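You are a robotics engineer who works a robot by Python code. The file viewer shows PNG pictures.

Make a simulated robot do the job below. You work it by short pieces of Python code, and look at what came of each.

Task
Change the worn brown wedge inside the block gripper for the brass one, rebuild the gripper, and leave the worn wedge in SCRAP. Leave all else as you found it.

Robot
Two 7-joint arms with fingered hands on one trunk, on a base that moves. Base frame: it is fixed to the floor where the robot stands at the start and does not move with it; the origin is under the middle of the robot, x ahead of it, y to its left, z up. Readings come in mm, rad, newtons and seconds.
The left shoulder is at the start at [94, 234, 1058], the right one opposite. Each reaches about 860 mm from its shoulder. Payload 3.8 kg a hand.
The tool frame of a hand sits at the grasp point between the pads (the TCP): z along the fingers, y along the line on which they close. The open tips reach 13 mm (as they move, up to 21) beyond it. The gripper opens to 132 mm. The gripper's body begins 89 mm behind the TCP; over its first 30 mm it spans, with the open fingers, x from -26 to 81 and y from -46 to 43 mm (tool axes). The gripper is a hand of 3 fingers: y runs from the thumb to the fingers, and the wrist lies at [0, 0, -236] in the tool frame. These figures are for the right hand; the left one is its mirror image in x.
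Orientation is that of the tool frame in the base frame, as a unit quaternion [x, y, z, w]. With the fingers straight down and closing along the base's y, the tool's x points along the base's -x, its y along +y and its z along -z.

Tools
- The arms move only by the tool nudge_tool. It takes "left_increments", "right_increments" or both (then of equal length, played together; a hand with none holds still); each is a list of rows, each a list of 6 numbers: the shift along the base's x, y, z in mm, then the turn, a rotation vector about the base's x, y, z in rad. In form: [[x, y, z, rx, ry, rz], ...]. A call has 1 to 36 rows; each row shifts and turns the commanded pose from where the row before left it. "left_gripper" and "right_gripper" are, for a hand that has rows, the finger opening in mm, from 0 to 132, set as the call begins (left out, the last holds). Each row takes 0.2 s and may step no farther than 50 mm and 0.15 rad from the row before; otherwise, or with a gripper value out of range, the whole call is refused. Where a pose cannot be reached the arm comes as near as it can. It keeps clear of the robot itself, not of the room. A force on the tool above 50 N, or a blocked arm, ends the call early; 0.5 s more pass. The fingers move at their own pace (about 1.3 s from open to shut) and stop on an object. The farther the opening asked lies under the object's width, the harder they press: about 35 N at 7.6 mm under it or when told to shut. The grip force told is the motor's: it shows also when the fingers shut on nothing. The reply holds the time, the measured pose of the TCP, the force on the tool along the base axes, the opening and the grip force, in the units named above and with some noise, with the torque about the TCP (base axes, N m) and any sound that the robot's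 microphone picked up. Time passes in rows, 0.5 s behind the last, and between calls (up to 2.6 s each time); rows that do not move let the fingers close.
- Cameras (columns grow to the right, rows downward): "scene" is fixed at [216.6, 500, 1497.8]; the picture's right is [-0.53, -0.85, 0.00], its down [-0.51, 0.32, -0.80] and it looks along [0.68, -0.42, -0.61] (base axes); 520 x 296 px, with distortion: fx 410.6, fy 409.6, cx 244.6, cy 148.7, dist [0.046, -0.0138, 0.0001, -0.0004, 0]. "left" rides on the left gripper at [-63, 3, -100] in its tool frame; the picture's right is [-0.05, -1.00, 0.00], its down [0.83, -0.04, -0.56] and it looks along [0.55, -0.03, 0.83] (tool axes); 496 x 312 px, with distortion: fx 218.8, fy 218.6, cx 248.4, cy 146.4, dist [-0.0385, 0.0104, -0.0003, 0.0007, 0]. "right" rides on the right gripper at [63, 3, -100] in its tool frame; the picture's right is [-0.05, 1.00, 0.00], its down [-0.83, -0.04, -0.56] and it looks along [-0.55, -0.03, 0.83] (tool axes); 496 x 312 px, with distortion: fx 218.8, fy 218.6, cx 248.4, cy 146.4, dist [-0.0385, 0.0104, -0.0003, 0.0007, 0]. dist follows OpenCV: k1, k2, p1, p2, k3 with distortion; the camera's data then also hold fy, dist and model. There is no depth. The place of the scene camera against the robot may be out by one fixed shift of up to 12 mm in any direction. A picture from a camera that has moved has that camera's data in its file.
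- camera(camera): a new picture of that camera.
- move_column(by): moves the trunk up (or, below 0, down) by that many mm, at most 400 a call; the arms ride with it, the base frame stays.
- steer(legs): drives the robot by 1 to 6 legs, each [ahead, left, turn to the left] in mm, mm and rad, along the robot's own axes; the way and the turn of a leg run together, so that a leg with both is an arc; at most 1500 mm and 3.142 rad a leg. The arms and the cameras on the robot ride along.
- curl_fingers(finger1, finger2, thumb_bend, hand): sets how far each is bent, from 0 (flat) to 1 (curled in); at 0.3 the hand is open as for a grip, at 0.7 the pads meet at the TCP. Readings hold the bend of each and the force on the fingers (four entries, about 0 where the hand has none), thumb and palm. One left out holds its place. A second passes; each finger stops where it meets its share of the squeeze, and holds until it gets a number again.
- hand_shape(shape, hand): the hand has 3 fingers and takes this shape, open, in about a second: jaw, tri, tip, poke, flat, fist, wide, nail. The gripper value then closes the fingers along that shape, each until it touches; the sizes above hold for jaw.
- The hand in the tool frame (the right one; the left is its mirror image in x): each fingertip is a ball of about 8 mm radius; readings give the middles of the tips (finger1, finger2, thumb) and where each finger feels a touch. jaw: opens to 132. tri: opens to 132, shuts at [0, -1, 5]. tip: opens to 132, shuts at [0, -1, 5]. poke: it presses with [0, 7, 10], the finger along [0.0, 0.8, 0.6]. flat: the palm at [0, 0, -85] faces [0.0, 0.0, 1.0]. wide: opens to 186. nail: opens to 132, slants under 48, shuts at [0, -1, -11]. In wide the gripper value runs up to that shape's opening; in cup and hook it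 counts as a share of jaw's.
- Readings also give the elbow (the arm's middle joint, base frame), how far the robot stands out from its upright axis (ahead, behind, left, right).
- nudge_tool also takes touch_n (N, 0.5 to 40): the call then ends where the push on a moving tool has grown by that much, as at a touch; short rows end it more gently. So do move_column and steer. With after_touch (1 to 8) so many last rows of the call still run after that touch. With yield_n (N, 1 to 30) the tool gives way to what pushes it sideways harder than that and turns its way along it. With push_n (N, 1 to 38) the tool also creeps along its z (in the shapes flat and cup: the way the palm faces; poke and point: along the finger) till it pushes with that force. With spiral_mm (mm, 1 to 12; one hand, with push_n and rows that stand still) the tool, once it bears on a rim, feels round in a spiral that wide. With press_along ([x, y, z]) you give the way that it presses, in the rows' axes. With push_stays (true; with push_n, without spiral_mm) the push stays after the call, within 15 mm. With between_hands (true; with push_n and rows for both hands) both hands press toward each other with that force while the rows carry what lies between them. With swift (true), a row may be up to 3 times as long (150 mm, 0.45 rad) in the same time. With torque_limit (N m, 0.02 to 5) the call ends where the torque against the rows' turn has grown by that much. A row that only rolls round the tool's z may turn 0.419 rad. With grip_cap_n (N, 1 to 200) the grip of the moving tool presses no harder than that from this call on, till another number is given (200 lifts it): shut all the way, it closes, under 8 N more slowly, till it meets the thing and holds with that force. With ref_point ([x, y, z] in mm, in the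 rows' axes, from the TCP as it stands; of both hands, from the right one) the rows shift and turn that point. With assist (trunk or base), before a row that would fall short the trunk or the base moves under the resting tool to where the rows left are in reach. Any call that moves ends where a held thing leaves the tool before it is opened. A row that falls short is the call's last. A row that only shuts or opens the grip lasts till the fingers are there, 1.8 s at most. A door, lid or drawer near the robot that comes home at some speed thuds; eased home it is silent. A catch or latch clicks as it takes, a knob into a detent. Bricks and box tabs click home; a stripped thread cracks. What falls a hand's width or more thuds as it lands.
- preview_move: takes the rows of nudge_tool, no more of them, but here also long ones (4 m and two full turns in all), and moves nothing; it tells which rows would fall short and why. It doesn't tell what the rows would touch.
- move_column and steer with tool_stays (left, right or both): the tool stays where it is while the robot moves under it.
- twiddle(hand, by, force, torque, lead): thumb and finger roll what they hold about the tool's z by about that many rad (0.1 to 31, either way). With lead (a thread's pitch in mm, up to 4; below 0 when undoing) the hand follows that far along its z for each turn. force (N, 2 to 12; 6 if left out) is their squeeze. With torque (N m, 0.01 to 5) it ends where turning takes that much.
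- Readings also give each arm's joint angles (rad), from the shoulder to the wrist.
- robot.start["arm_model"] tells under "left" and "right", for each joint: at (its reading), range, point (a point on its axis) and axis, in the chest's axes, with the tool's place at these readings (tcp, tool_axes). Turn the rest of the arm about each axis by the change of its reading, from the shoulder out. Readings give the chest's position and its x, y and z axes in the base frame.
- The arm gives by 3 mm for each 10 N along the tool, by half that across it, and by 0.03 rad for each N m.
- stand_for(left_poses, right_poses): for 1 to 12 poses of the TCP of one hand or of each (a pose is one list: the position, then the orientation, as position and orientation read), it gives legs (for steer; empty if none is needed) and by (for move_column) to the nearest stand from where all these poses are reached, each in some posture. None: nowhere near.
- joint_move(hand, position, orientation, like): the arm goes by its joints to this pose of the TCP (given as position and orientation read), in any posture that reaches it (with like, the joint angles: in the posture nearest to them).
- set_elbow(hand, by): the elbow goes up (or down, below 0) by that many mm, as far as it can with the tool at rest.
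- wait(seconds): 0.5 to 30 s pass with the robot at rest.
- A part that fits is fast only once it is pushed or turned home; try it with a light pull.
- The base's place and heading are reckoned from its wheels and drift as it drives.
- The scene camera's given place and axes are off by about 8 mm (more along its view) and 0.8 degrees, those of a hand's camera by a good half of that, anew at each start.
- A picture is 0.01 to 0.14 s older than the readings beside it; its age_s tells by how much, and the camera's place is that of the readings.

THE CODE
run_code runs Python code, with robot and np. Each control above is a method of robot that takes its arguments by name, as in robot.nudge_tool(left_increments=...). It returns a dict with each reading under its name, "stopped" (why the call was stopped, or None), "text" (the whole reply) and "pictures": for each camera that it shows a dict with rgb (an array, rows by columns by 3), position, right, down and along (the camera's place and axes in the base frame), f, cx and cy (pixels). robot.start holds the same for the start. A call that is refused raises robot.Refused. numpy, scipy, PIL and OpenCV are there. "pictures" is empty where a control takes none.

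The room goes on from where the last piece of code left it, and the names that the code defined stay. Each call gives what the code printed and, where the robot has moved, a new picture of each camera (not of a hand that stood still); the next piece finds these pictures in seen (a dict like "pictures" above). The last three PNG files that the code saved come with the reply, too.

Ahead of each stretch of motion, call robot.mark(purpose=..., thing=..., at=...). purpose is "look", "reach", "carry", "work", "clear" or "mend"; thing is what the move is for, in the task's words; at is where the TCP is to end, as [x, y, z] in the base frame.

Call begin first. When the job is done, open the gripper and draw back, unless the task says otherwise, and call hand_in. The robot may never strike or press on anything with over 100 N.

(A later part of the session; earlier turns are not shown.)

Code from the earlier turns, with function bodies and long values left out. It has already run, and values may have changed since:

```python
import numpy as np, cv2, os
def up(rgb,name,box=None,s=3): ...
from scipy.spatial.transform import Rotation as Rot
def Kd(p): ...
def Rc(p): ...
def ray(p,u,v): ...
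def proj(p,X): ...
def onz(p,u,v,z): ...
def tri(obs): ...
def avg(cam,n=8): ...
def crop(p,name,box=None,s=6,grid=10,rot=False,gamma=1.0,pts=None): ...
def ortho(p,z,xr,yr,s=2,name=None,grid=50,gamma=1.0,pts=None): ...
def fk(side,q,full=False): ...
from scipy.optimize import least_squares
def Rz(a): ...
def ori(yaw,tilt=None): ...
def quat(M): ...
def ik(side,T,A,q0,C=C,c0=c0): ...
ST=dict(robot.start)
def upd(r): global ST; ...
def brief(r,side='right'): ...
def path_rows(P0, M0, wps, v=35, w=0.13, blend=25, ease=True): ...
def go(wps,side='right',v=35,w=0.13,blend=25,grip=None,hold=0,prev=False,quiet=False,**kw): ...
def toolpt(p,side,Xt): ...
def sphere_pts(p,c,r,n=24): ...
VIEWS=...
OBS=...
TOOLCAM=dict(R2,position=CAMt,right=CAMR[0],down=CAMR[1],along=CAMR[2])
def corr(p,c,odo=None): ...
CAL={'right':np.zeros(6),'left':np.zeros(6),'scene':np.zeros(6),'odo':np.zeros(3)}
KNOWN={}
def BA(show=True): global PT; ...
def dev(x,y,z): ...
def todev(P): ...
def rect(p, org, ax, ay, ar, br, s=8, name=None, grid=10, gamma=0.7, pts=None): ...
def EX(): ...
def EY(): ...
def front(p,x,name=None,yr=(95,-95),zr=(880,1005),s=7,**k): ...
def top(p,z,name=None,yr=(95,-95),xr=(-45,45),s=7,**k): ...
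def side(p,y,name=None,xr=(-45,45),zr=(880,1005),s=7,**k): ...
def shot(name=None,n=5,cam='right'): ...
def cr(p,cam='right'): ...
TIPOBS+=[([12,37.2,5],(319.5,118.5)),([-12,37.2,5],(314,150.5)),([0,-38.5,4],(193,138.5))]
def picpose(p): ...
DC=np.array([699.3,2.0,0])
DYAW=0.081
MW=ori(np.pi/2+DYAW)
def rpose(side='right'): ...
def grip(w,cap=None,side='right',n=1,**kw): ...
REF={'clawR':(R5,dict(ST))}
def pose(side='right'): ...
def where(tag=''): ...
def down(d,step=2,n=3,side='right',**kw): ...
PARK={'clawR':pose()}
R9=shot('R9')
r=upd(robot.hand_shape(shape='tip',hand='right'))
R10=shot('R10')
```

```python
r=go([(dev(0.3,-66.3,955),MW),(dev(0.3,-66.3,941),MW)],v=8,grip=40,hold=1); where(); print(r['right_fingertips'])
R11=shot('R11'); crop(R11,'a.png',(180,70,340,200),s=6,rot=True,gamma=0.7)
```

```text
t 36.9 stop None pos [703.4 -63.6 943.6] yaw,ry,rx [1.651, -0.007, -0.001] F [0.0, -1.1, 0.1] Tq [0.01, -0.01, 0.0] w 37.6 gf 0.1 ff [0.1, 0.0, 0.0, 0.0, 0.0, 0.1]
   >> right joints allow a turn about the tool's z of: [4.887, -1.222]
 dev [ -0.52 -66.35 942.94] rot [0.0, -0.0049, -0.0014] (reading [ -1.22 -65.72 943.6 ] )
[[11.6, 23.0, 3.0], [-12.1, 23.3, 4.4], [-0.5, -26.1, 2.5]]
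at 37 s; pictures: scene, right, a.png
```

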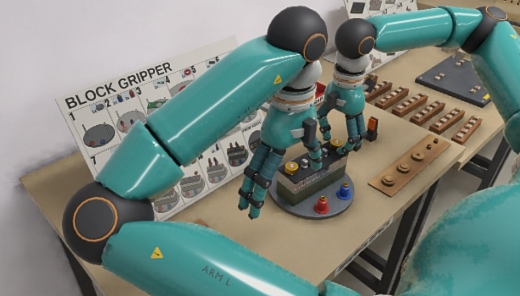

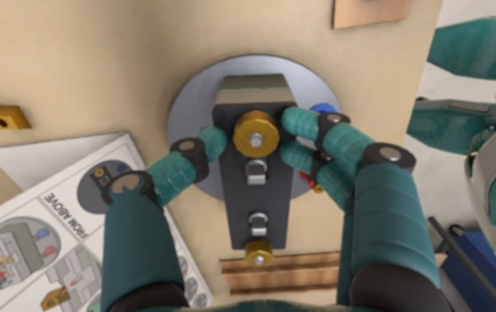

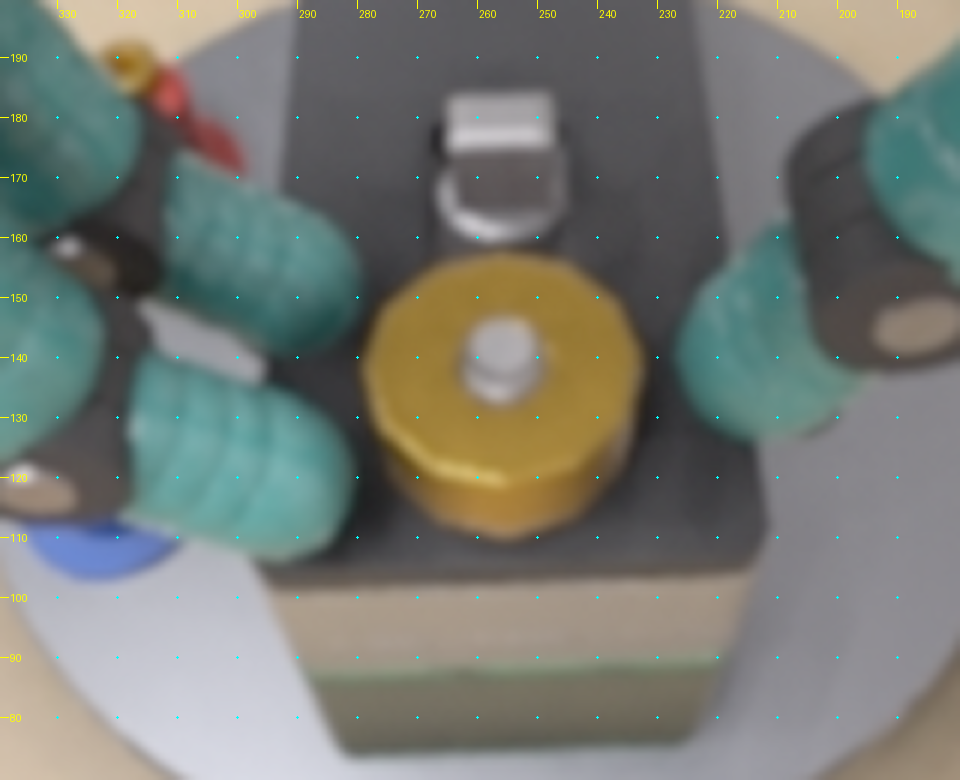

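```python
add={
'R4':{'studR':(257,81.7),'blue':(338,95.5),'cfl':(287.7,228.6),'cbl':(229,229.2),'cbr':(204,46),'cfr':(307,42.5)},
'R6':{'studR':(252.6,63.7),'blue':(324.8,82),'cbl':(229.5,202.6),'cbr':(209.5,36.3),'cfr':(293.7,34)},
'R7':{'red':(325.8,91.3),'blue':(338.8,3),'cfl':(286.2,158.8),'cbl':(223.5,160.7)},
'R10':{'studR':(254.2,115.5),'blue':(318.4,116),'red':(310.8,167),'cfl':(280,220),'cbl':(233.7,220.5),'cbr':(217.8,89),'cfr':(289.3,86.7),'stripbl':(320.6,26.3),'studL':(257.7,226.7),'blockfr':(278,65)},
'R11':{'studR':(255.8,141.3),'cbr':(211,107.5)},
}
OBS['studL']={'S':(291.3,165)}
for k,d in add.items():
    for n,uv in d.items():
        if not(k=='R11' and n=='cbr'): OBS[n][k]=uv
crop(R11,'a.png',(200,150,330,280),s=7,rot=True,gamma=0.7)
crop(R10,'b.png',(0,80,150,150),s=8,rot=True)
```

```text
at 37 s; pictures: a.png, b.png
```

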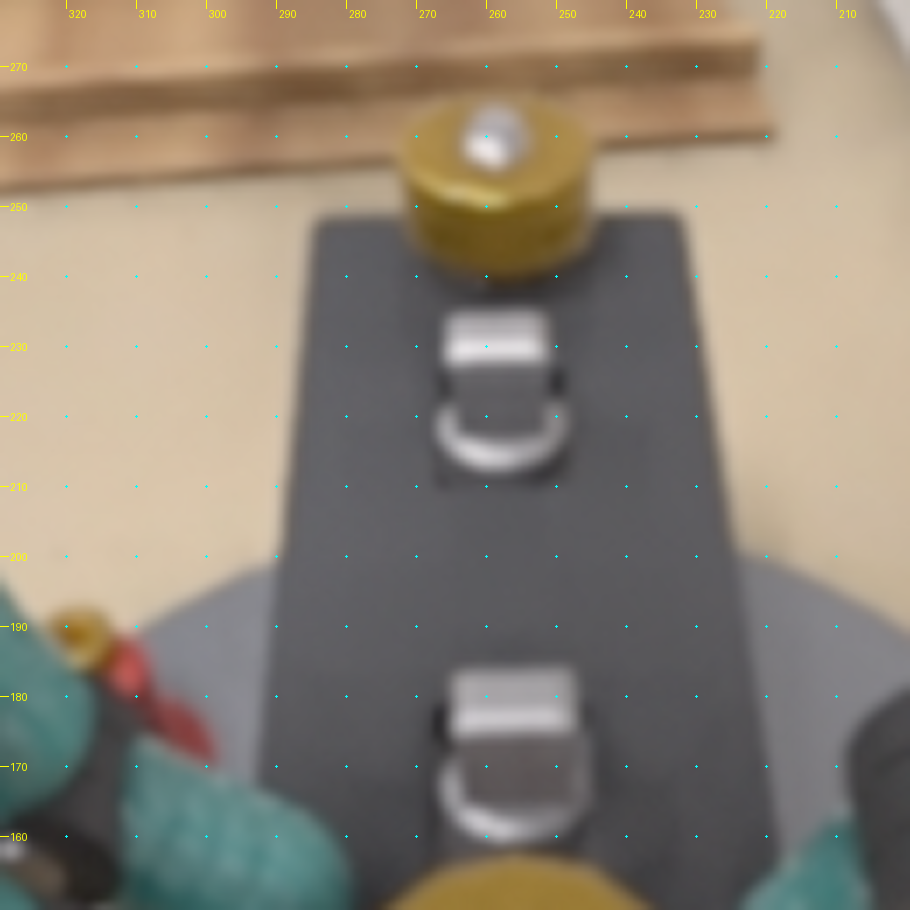

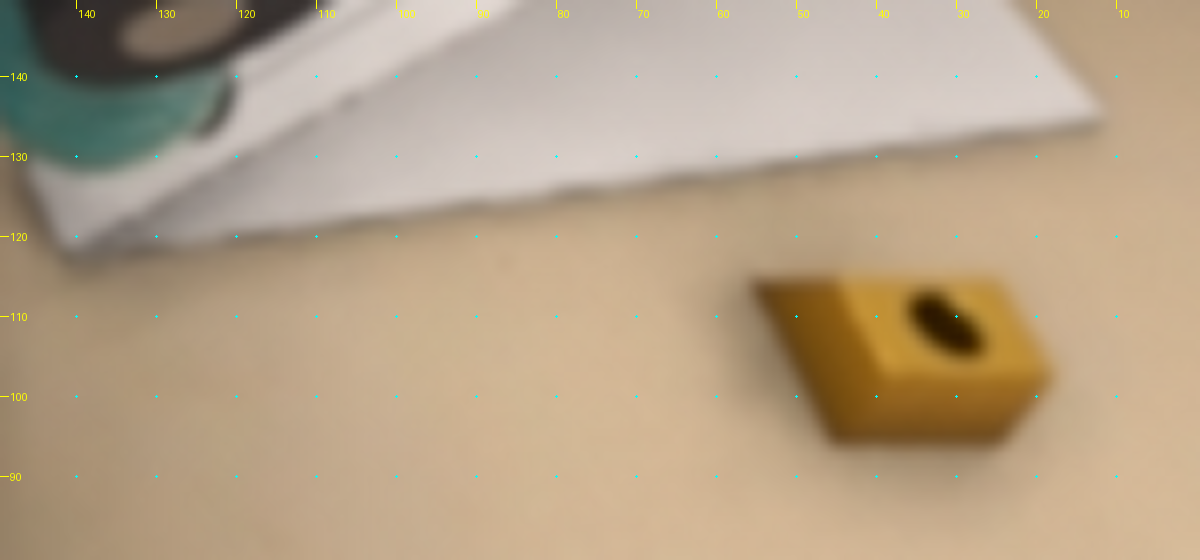

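```python
for n,uv in {'studL':(258.8,261),'cfl':(284.7,248.8),'cbl':(232,249.3),'red':(318.3,189),'cbr':(210.7,107)}.items(): OBS[n]['R11']=uv
OBS['wedge']['R10']=(31.2,109); OBS['sheet']['R10']=(141,117.5)
OBS['railbr']={'R2':(225,208.3),'R3':(220.5,223.5),'R6':(217.7,233),'R7':(212.5,213.7),'R11':(218.5,260)}
import inspect
def BA(show=True,sp=1.1,sr=0.002):
    global PT
    names=[n for n in OBS if len(OBS[n])>1 or n in KNOWN]; vn=[k for k in VIEWS if any(k in OBS[n] for n in names)]
    def views(x):
        cal={'right':x[0:6],'left':x[6:12],'scene':x[12:18]}
        return {k:corr(VIEWS[k][0],cal[VIEWS[k][1]]+(x[21+6*j:27+6*j] if VIEWS[k][1]!='scene' else 0),x[18:21] if VIEWS[k][2] else None) for j,k in enumerate(vn)}
    n0=21+6*len(vn)
    x0=np.r_[CAL['right'],CAL['left'],CAL['scene'],CAL['odo'],np.zeros(6*len(vn))]
    V=views(x0)
    X0=[tri([(V[k],*uv) for k,uv in OBS[n].items()])[0] if len(OBS[n])>1 else np.array(KNOWN[n][0],float) for n in names]
    x0=np.r_[x0,np.ravel(X0)]
    byv={k:[(i,OBS[n][k]) for i,n in enumerate(names) if k in OBS[n]] for k in vn}
    def f(x):
        V=views(x); X=x[n0:].reshape(-1,3); res=[]
        for k in vn:
            idx=[i for i,_ in byv[k]]; uv=np.array([u for _,u in byv[k]])
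            res.append(((proj(V[k],X[idx])-uv)/0.5).ravel())
        tc=corr(TOOLCAM,x[0:6])
        res.append(((proj(tc,[t for t,_ in TIPOBS])-np.array([u for _,u in TIPOBS]))/2.0).ravel())
        res+= [x[0:3]/[3,3,6],x[3:6]/0.006,x[6:9]/[3,3,5],x[9:12]/0.006,x[12:15]/12,x[15:18]/0.012,x[18:20]/8,x[20:21]/0.01]
        res.append((x[21:n0].reshape(-1,6)/[sp,sp,sp,sr,sr,sr]).ravel())
        for n,(val,sg) in KNOWN.items(): res.append((X[names.index(n)]-np.array(val))/np.array(sg))
        return np.concatenate(res)
    r=least_squares(f,x0,loss='soft_l1',f_scale=2.0,x_scale='jac')
    x=r.x; CAL.update(right=x[0:6],left=x[6:12],scene=x[12:18],odo=x[18:21])
    PT={n:x[n0+3*i:n0+3*i+3] for i,n in enumerate(names)}; V=views(x)
    sd=np.sqrt(np.diag(np.linalg.pinv(r.jac.T@r.jac)))
    if show:
        for k in CAL: print(k,np.round(CAL[k],4).tolist())
        print('sd right',np.round(sd[:6],4).tolist())
        for i,n in enumerate(names):
            print(n,todev(PT[n]),'sd',sd[n0+3*i:n0+3*i+3].round(1),max(round(float(np.linalg.norm(proj(V[k],PT[n])[0]-uv)),1) for k,uv in OBS[n].items()))
        for k in vn:
            if VIEWS[k][1]=='right' and 'tool' in VIEWS[k][0]:
                print(k,'true',todev(truepose(V[k])[0]),'pic',todev(picpose(VIEWS[k][0])[0]),'est',todev(VIEWS[k][0]['tool'][0]))
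    return V
def truepose(pc):
    tc=corr(TOOLCAM,CAL['right']); M=Rc(pc).T@Rc(tc); return np.array(pc['position'])-M@tc['position'],M
V=BA()
```

```text
right [-3.7315, -0.1839, -11.0354, 0.0006, 0.0001, 0.0089]
left [-0.5383, -1.2455, -2.299, -0.001, 0.0007, 0.001]
scene [9.7328, 7.2669, 6.6451, 0.0166, -0.0136, -0.0141]
odo [-2.6513, 1.6659, -0.0013]
sd right [0.7391, 0.6529, 1.1173, 0.0028, 0.0033, 0.0039]
studR [  0.15 -66.99 942.96] sd [0.7 0.8 1.5] 0.7
blue [-65.65 -34.83 883.63] sd [0.9 0.9 1.7] 0.3
red [-65.44  33.2  883.68] sd [0.9 1.1 1.7] 0.6
peg1 [ -94.65 -151.11  857.3 ] sd [1.2 1.1 2. ] 0.3
peg2 [ -89.8  -215.93  857.27] sd [1.6 1.3 2.5] 0.2
peg3 [ -83.11 -280.05  856.28] sd [2.5 2.4 3.3] 0.1
stripfl [-127.79 -120.09  843.76] sd [1.2 1.1 2. ] 0.6
stripbl [ -68.23 -114.11  843.67] sd [1.  0.9 2. ] 0.6
cbr [ 28.12 -80.87 922.36] sd [0.8 0.9 1.7] 1.1
cfr [-27.43 -80.41 922.85] sd [0.8 0.8 1.7] 1.0
cfl [-26.21  78.15 923.8 ] sd [0.9 1.4 1.6] 0.5
cbl [ 28.66  78.71 922.74] sd [0.9 1.5 1.7] 0.8
sheet [142.14 -22.09 844.71] sd [1.4 1.3 2.3] 0.8
sheetL [102.77 396.37 848.51] sd [2.4 3.6 2.8] 0.0
wedge [267.42 -44.78 855.15] sd [3.1 1.8 2.9] 0.3
binfl [ 230.21 -177.99  846.73] sd [3.9 2.  3.1] 0.1
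binfr [ 244.51 -318.89  879.12] sd [5.  3.  3.4] 0.7
binbr [ 358.92 -311.04  875.26] sd [6.2 3.2 3.6] 0.2
binbl [ 344.61 -168.52  876.5 ] sd [5.  2.4 3.2] 0.5
blockfr [-25.51 -80.39 853.33] sd [0.9 0.9 2. ] 1.1
railfr [-154.77  223.4   843.  ] sd [2.  3.1 2.8] 0.3
studL [  0.69  64.22 943.34] sd [0.9 1.6 1.5] 0.4
railbr [ 73.24 248.6  841.72] sd [1.6 5.3 4. ] 0.5
R3 true [  3.26 -32.6  994.74] pic [  2.49 -31.97 995.18] est [  1.08 -32.39 993.3 ]
R4 true [  1.85 -30.65 940.96] pic [  1.62 -31.98 940.5 ] est [  1.62 -31.98 940.5 ]
R6 true [  0.01 -29.73 973.14] pic [  0.06 -30.18 973.6 ] est [  0.06 -30.18 973.6 ]
R7 true [  0.32  31.41 966.87] pic [  1.14  31.38 966.92] est [ -0.13  31.75 966.96]
R10 true [  0.22 -67.68 979.63] pic [  0.29 -66.72 979.28] est [ -0.44 -66.52 979.04]
R11 true [  0.46 -66.66 942.15] pic [  0.18 -66.97 942.27] est [ -0.52 -66.35 942.94]
at 37 s; pictures: none, as the robot has not moved
```

```python
DC=DC+Rz(DYAW)@np.array([0.5,-1.2,0])
r=upd(robot.nudge_tool(right_increments=[[0,0,-3,0,0,0]])); where()
Rb=shot()
robot.mark(purpose='work',thing='right thumb nut',at=list(dev(0,-65.8,957)))
r=upd(robot.twiddle(hand='right',by=-6.28,force=8,lead=-1.25)); brief(r); print(r['text']); where()
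Ra=shot()
crop(Rb,'a.png',(200,90,320,190),s=8,rot=True,gamma=0.7)
crop(Ra,'b.png',(200,90,320,190),s=8,rot=True,gamma=0.7)
```

```text
dev [ -0.57 -64.54 940.15] rot [-0.0007, -0.0028, -0.0008] (reading [ -1.27 -63.95 940.1 ] )
t 69.1 stop the grip shut on nothing pos [704.6 -67.9 940. ] yaw,ry,rx [-0.323, -0.009, 0.005] F [2.2, -3.9, -0.6] Tq [0.01, -0.02, -0.05] w 25.7 gf 8.5 ff [3.2, 0.1, 0.0, 0.0, 5.4, 0.0]
   >> fingers rolled: -0.925
   >> strokes: 2
   >> stopped: the grip shut on nothing
time_s: 69.1
left_position: [571.7, 185.1, 1047.8]
left_orientation: [-0.077, 0.997, 0.0, -0.001]
left_wrist_force: [-0.4, 0.2, -0.1]
left_mean force: [-0.11, -0.47, 0.32]
left_wrist_torque: [-0.01, 0.0, 0.0]
left_gripper_width: 131.9
left_gripper_force: 0.2
left_shape: jaw
left_bend: [0.3, 0.3, 0.3]
left_finger forces: [0.0, 0.1, 0.1, 0.0, 0.0, 0.0]
left_fingertips: [[-11.7, 73.4, 5.1], [12.0, 74.5, 5.1], [0.0, -74.4, 4.4]]
left_joint angles: [2.149, 1.03, -0.744, 2.084, -1.014, 2.007, 0.155]
left_elbow: [547.0, 449.6, 1144.1]
right_position: [704.6, -67.9, 940.0]
right_orientation: [0.161, 0.987, 0.003, 0.004]
right_wrist_force: [2.2, -3.9, -0.6]
right_mean force: [0.81, -2.29, -0.79]
right_wrist_torque: [0.01, -0.02, -0.05]
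right_gripper_width: 25.7
right_gripper_force: 8.5
right_shape: tip
right_bend: [0.54, 0.73, 0.62]
right_finger forces: [3.2, 0.1, 0.0, 0.0, 5.4, 0.0]
right_fingertips: [[12.1, 35.1, 5.4], [-12.0, 1.0, 2.9], [0.4, -21.3, 3.7]]
right_touch: [[16.7, 31.5, 4.9], -, [2.7, -15.2, 3.8]]
right_joint angles: [2.115, 1.239, -1.199, 2.025, 1.864, -1.67, 0.201]
right_elbow: [638.5, -355.3, 1136.7]
trunk travel left (down, up): [-352.0, 130.0]
robot x, y, heading: [239.0, 15.8, 0.153]
stands out: [491.0, 280.0, 451.0, 495.0]
chest position: [284.2, 24.3, 1050.8]
chest axes: [[0.8651, 0.1335, -0.4835], [-0.1523, 0.9883, 0.0003], [0.4779, 0.0734, 0.8753]]
fingers rolled: -0.925
strokes: 2
stopped: the grip shut on nothing
 dev [  0.67 -69.26 939.98] rot [0.0121, -0.0002, -1.9772] (reading [ -0.87 -68.9  940.  ] )
at 70 s; pictures: scene, right, a.png, b.png
```

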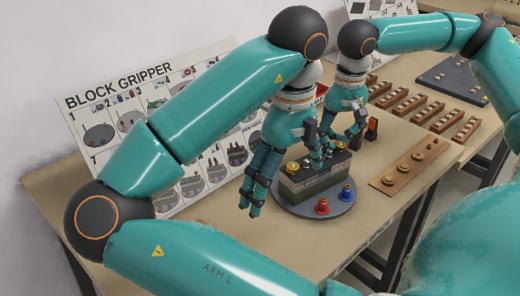

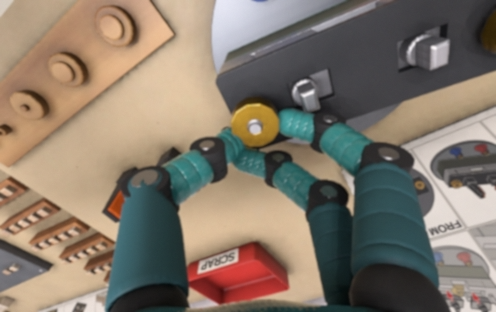

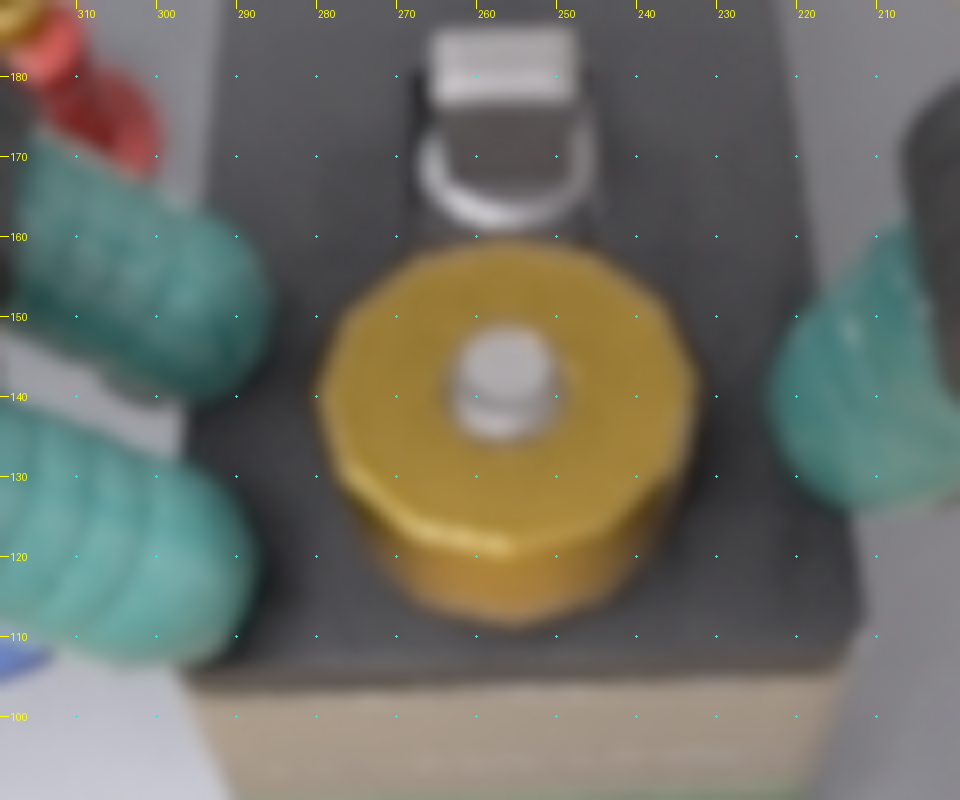

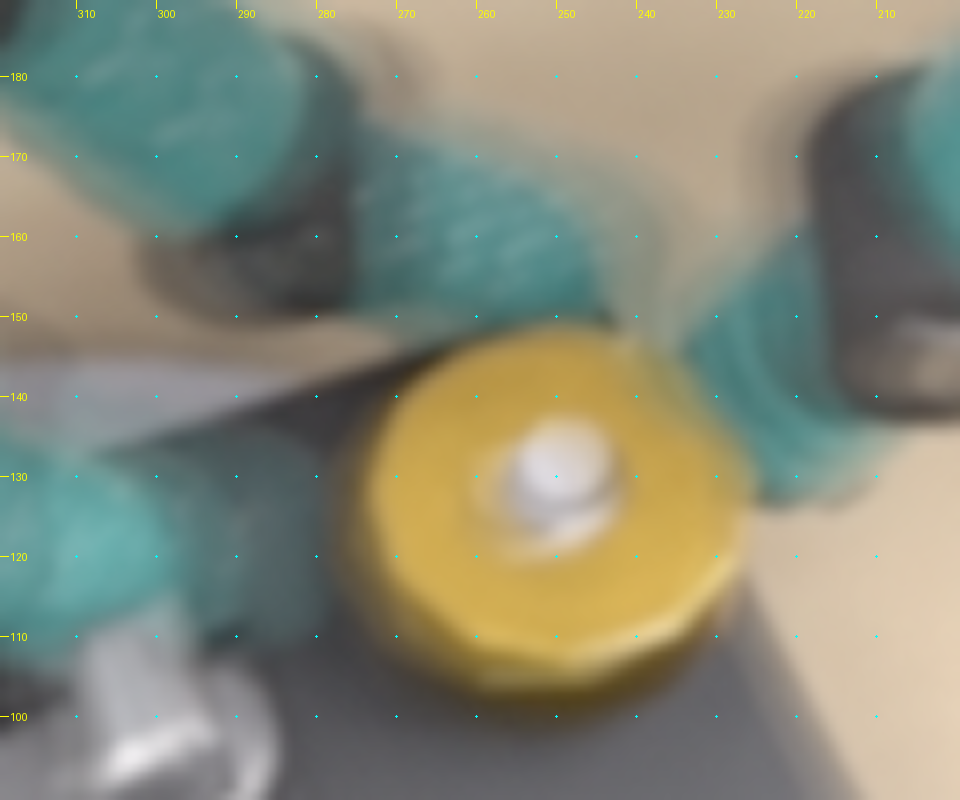

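```python
Ra=shot(); crop(Ra,'a.png',(190,0,496,220),s=5,rot=True,gamma=0.7)
top(cr(Ra),923,'b.png',gamma=0.6)
Sn=avg('scene',6); crop(Sn,'c.png',(260,90,400,225),s=8,gamma=0.75)
print(todev(picpose(Ra)[0]))
```

```text
[  3.46 -74.22 939.57]
at 70 s; pictures: a.png, b.png, c.png
```

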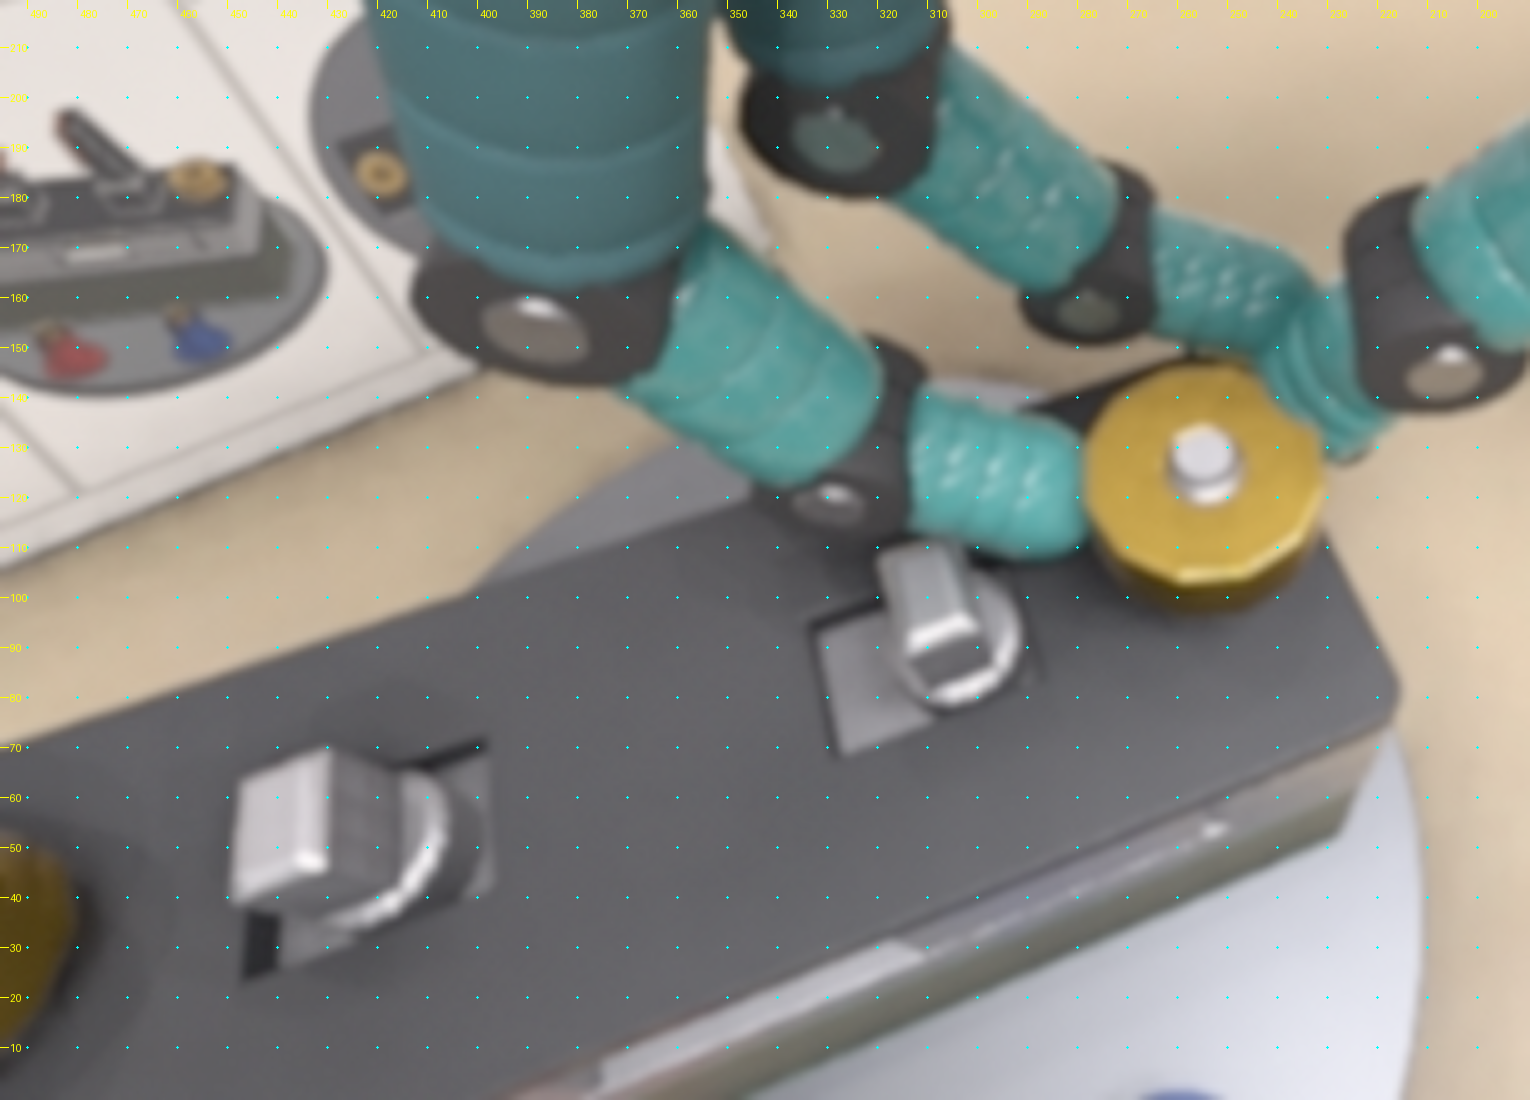

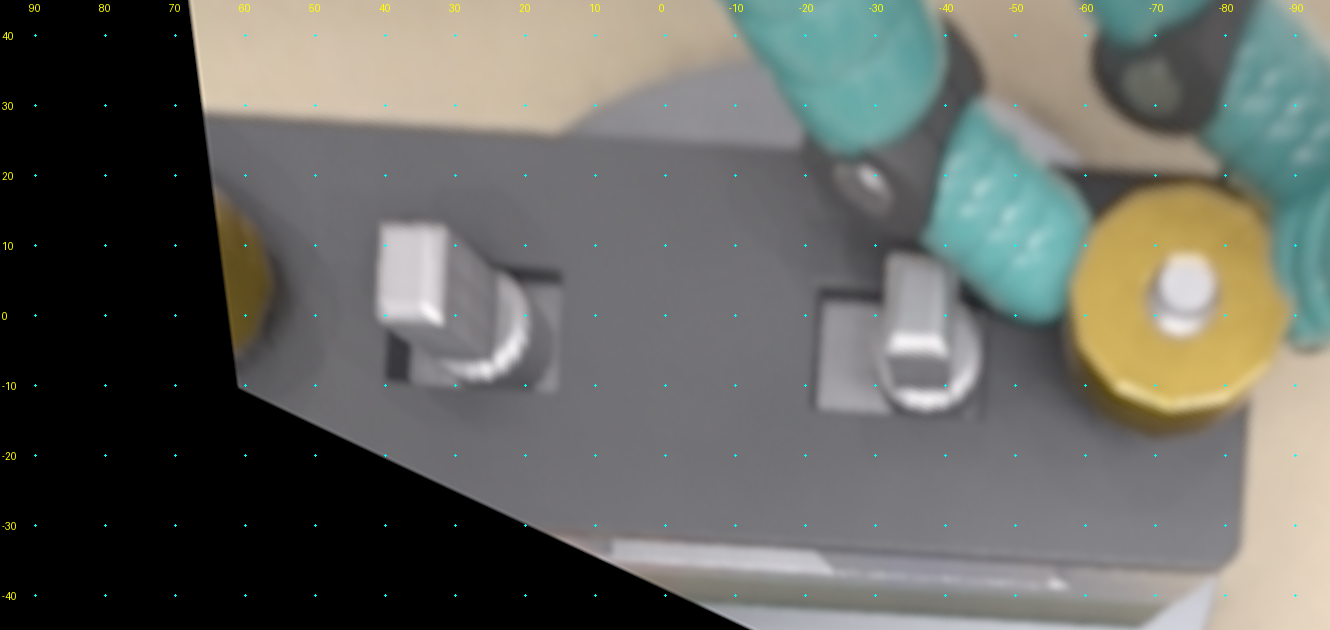

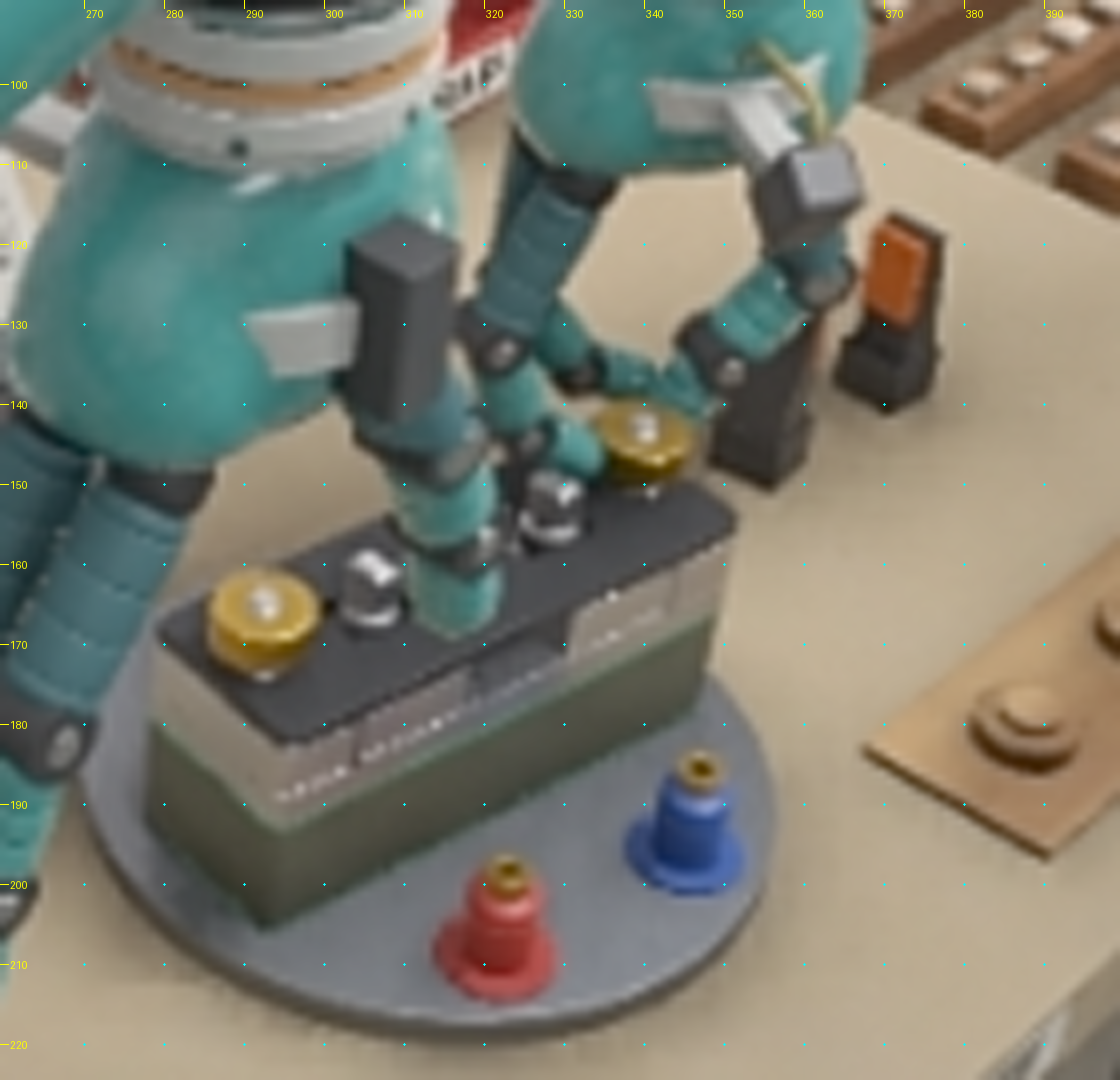

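```python
robot.mark(purpose='mend',thing='right thumb nut',at=list(dev(-4,-68,966)))
P,M=picpose(robot.camera(camera='right')['pictures']['right'])
Mt=ori(np.pi/2+DYAW-0.06-0.35)
rows=[[0,0,2,0,0,0],[0,0,6,0,0,0],[0,0,9,0,0,0],[0,0,8,0,0,0]]+path_rows(P+[0,0,25],M,[(dev(-4,-68,966),Mt)],v=10,w=0.14)
r=upd(robot.nudge_tool(right_increments=rows,right_gripper=36)); brief(r); print(r['right_fingertips']); where()
R12=shot('R12'); crop(R12,'a.png',(150,20,380,260),s=5,rot=True,gamma=0.7)
top(cr(R12),923,'b.png',gamma=0.6)
```

```text
t 73.6 stop None pos [695.6 -59.8 965.6] yaw,ry,rx [1.247, 0.006, 0.001] F [-0.5, 0.1, -0.4] Tq [0.02, -0.01, 0.0] w 36.8 gf 0.0 ff [0.1, 0.0, 0.0, 0.0, 0.1, 0.0]
   >> right joints allow a turn about the tool's z of: [4.363, -1.745]
[[12.4, 26.2, 5.5], [-12.1, 25.5, 5.2], [0.2, -27.4, 3.4]]
 dev [ -8.54 -61.15 965.97] rot [-0.0016, 0.0066, -0.4053] (reading [ -9.19 -60.1  965.6 ] )
at 74 s; pictures: scene, right, a.png, b.png
```

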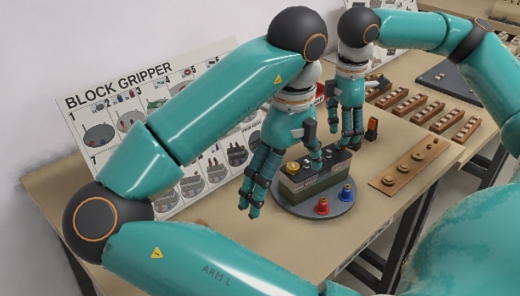

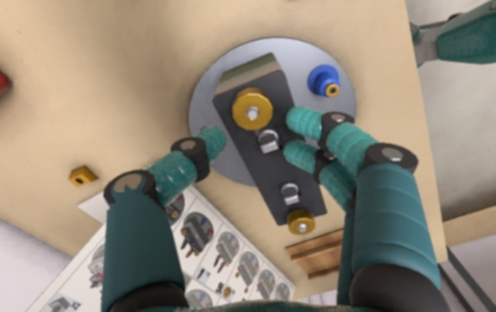

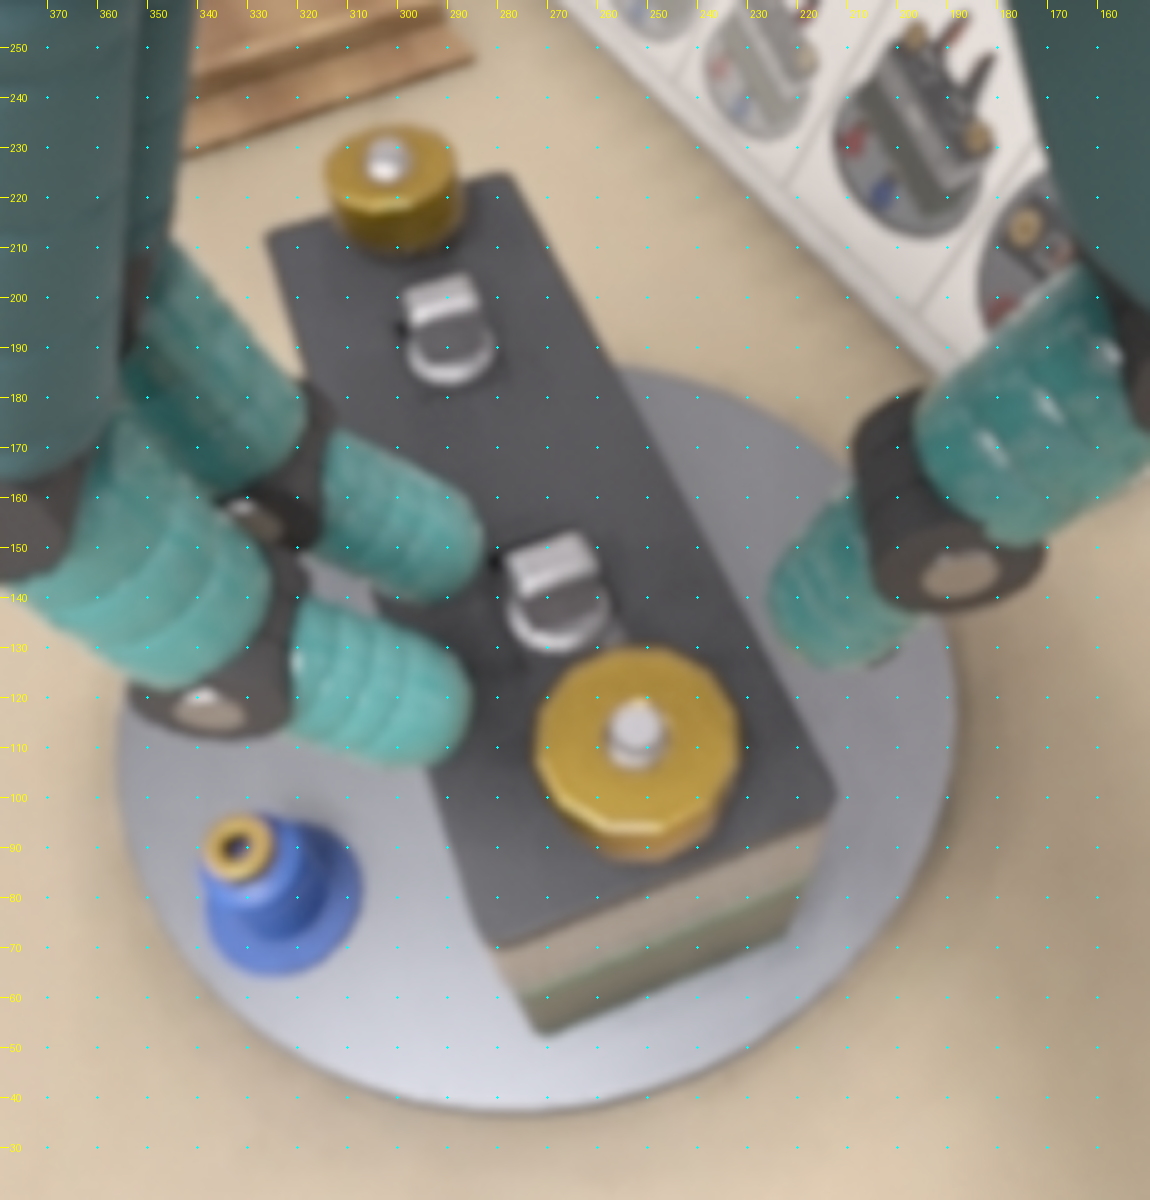

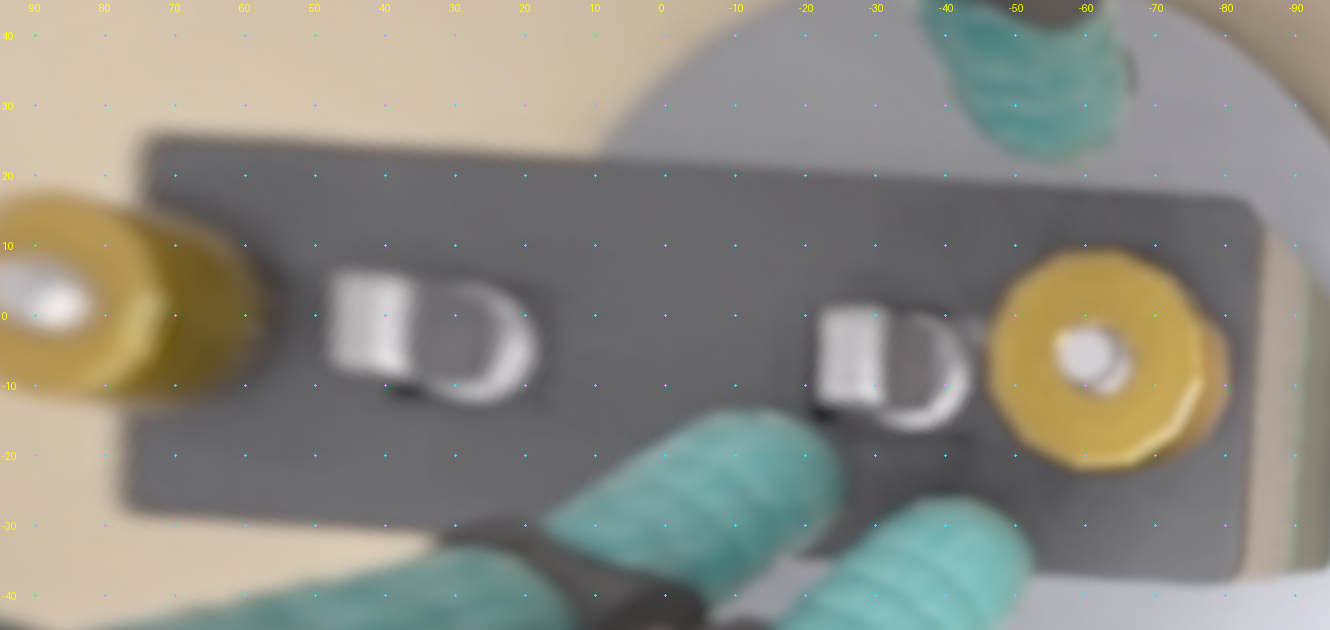

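```python
from scipy.ndimage import map_coordinates, gaussian_filter
MOD=dict(Rd=100.,zd=853.,hx=27.6,hy=79.6,zc=923.,tc=4.)
def fastproj(p,X):
    Xc=(X-p['position'])@Rc(p).T; K,d=Kd(p)
    x=Xc[:,0]/Xc[:,2]; y=Xc[:,1]/Xc[:,2]; r2=x*x+y*y; k=1+d[0]*r2+d[1]*r2*r2
    return np.stack([K[0,0]*(x*k+2*d[2]*x*y+d[3]*(r2+2*x*x))+K[0,2],K[1,1]*(y*k+d[2]*(r2+2*y*y)+2*d[3]*x*y)+K[1,2]],1)
def d2w(X,g): return X@Rz(g[3]).T+np.array(g[:3])
def w2d(X,g): return (np.array(X)-np.array(g[:3]))@Rz(g[3])
def boxhit(c,X,lo,hi):
    d=c-X; 
    with np.errstate(divide='ignore',invalid='ignore'):
        t1=(np.array(lo)-X)/d; t2=(np.array(hi)-X)/d
    tn=np.minimum(t1,t2).max(1); tf=np.maximum(t1,t2).min(1)
    return (tf>np.maximum(tn,0.0))&(tn<1)
def model_pts(m,cam,cover=True):
    X=[];T=[];G=[]
    a=np.linspace(0,2*np.pi,120,endpoint=False); n=np.stack([np.cos(a),np.sin(a),0*a],1)
    P=n*m['Rd']+[0,0,m['zd']]; vis=((cam-P)*n).sum(1)<-8
    X.append(P);T.append(np.stack([-np.sin(a),np.cos(a),0*a],1));G.append(np.where(vis,0,-1))
    zt=m['zc'] if cover else m['zc']-m['tc']
    for sx in(-1,1):
        y=np.linspace(-73,73,40); vs=sx*cam[0]>m['hx']
        X.append(np.stack([0*y+sx*m['hx'],y,0*y+zt],1));T.append(np.tile([0,1.,0],(40,1)))
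        G.append(np.where((not vs)&(cover|(np.abs(y)>56)),1,-1))
    for sy in(-1,1):
        x=np.linspace(-22,22,14); vs=sy*cam[1]>m['hy']
        X.append(np.stack([x,0*x+sy*m['hy'],0*x+(m['zc']-m['tc'] if vs else zt)],1));T.append(np.tile([1.,0,0],(14,1)))
        G.append(np.full(14,(3 if cover else -1) if vs else 2))
    return np.vstack(X),np.vstack(T),np.concatenate(G)
def tealmask(p):
    a=p['rgb'].astype(float); m=((a[...,1]-a[...,0])>7)&((a[...,2]-a[...,0])>4)&((a[...,1]-a[...,2])>-14)
    m=cv2.morphologyEx(m.astype(np.uint8),cv2.MORPH_OPEN,np.ones((3,3),np.uint8))
    m=cv2.morphologyEx(m,cv2.MORPH_CLOSE,np.ones((21,21),np.uint8))
    return cv2.dilate(m,np.ones((11,11),np.uint8))>0
def find_edges(p,Xw,Tw,rng,mask=None,thr=4):
    uv=fastproj(p,Xw); t=fastproj(p,Xw+Tw)-uv; t/=np.linalg.norm(t,axis=1)[:,None]; n=np.stack([-t[:,1],t[:,0]],1)
    img=p.get('rgbf',p['rgb']).astype(float); s=np.arange(-rng-1,rng+1.01,0.25)
    prof=0
    for o in(-1,0,1):
        q=uv[:,None,:]+s[None,:,None]*n[:,None,:]+o*t[:,None,:]
        prof=prof+np.stack([map_coordinates(img[...,c],[q[...,1],q[...,0]],order=3,mode='nearest') for c in range(3)],-1)/3
    g=np.linalg.norm(prof[:,4:]-prof[:,:-4],axis=-1); ss=s[2:-2]
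    i=np.argmax(g*np.exp(-ss**2/(2*(rng*0.9)**2)),1); off=[]
    for k in range(len(uv)):
        j=i[k]
        while 0<j<len(ss)-1 and g[k,j+1]>g[k,j]: j+=1
        while 0<j<len(ss)-1 and g[k,j-1]>g[k,j]: j-=1
        lo,hi=max(j-4,0),min(j+5,len(ss)); w=np.clip(g[k,lo:hi]-0.7*g[k,j],0,None)+1e-9
        off.append((w*ss[lo:hi]).sum()/w.sum() if 0<j<len(ss)-1 else np.nan)
    off=np.array(off); H,W=img.shape[:2]
    ok=(g.max(1)>thr)&np.isfinite(off)&(uv[:,0]>3)&(uv[:,0]<W-4)&(uv[:,1]>3)&(uv[:,1]<H-4)
    if mask is not None:
        ui=np.clip(uv.round().astype(int),0,[W-1,H-1]); ok&=~mask[ui[:,1],ui[:,0]]
    return uv+np.nan_to_num(off)[:,None]*n,n,ok
def dev_edges(pc,g,m,rng,cover,mask,extra=()):
    cam=w2d(pc['position'],g); X,T,G=model_pts(m,cam,cover); ok=G>=0
    ok&=~((G==0)&boxhit(cam,X,[-31,-83,850],[31,83,927]))
    for lo,hi in [([-16,52,924],[16,82,946]),([-16,-82,924],[16,-52,946]),([-80,20,850],[-52,48,888]),([-80,-48,850],[-52,-20,888])]+list(extra):
        ok&=~boxhit(cam,X,lo,hi)
    e,n,o2=find_edges(pc,d2w(X,g),T@Rz(g[3]).T,rng,mask); ok&=o2
    return cam,e,n,ok
def locate(p,g0=None,cover=True,name=None,cam='right',extra=(),rngs=(7,4,2.5,2),pc=None,quiet=False):
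    pc=cr(p,cam) if pc is None else pc
    g=np.array([DC[0],DC[1],0,DYAW] if g0 is None else g0,float); gi=g.copy(); mask=tealmask(p)
    for rng in rngs:
        c,e,n,ok=dev_edges(pc,g,MOD,rng,cover,mask,extra); X,_,G=model_pts(MOD,c,cover)
        f=lambda x: np.r_[(((fastproj(pc,d2w(X,x))-e)*n).sum(1))[ok]/0.3,(x[:2]-gi[:2])/6,x[2]/1.2,(x[3]-gi[3])/0.1]
        r=least_squares(f,g,loss='cauchy',f_scale=1.5 if rng<5 else 4,x_scale=[1,1,1,.01]); g=r.x
    res=r.fun[:ok.sum()]*0.3
    P,M=truepose(pc) if cam=='right' else (np.zeros(3),np.eye(3))
    if not quiet: print('device',np.round(g,3).tolist(),'n',[int((ok&(G==k)).sum()) for k in range(4)],'med res %.2f'%np.median(np.abs(res)),'| TCP in device',w2d(P,g),'rot',np.round(Rot.from_matrix(M@ori(np.pi/2+g[3]).T).as_rotvec(),3).tolist())
    if name: crop(p,name,(120,0,400,280),s=4,rot=True,gamma=0.7,grid=0,pts=fastproj(pc,d2w(X,g))[ok])
    return g,P,M
# calibrate the model sizes on the earlier views
vs=['R3','R4','R6','R7','R10','R11']; g=np.array([DC[0],DC[1],0,DYAW])
claws=[([-14,15,924],[14,45,1030]),([-14,-45,924],[14,-15,1030])]
keys=['Rd','zd','hx','hy','tc']
for rng in (4,2.5,2):
    D=[dev_edges(V[k],g,MOD,rng,True,tealmask(V[k]),claws if k not in('R10','R11') else ()) for k in vs]
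    def f(x):
        m=dict(MOD,**dict(zip(keys,x[:5]))); gg=np.r_[x[5:7],0,x[7]]; out=[]
        for j,k in enumerate(vs):
            c,e,n,ok=D[j]; X,_,_=model_pts(m,c,True); out.append((((fastproj(V[k],d2w(X,gg)+x[8+3*j:11+3*j])-e)*n).sum(1))[ok]/0.3)
        return np.r_[np.concatenate(out),x[8:]/0.4,(x[1]-853)/1.5,(x[4]-4)/1.5]
    r=least_squares(f,np.r_[[MOD[k] for k in keys],g[:2],g[3],np.zeros(3*len(vs))],loss='cauchy',f_scale=1.5,x_scale='jac')
    MOD.update(zip(keys,r.x[:5])); g=np.r_[r.x[5:7],0,r.x[7]]
print(MOD,np.round(g,3).tolist(),np.median(np.abs(r.fun))*0.3); print(r.x[8:].reshape(-1,3))
G_START=g.copy()
g12,P,M=locate(R12,g0=[DC[0]-4,DC[1]-4,0,DYAW-0.06],name='a.png')
```

```text
{'Rd': np.float64(95.722906861117), 'zd': np.float64(851.4316545365732), 'hx': np.float64(27.84488097360527), 'hy': np.float64(80.32973709856138), 'zc': 923.0, 'tc': np.float64(4.425689213592233)} [700.115, 1.236, 0.0, 0.076] 0.11678690759357163
[[ 0.08 -0.08  0.37]
 [-0.18  0.48 -0.66]
 [ 0.03  0.02  0.98]
 [ 0.14  0.12 -0.5 ]
 [ 0.01 -0.2   0.06]
 [-0.09 -0.19 -0.28]]
device [694.214, -2.843, 0.186, 0.018] n [38, 47, 3, 4] med res 0.18 | TCP in device [  1.8  -58.99 966.16] rot [-0.003, 0.007, -0.343]
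at 74 s; pictures: a.png
```

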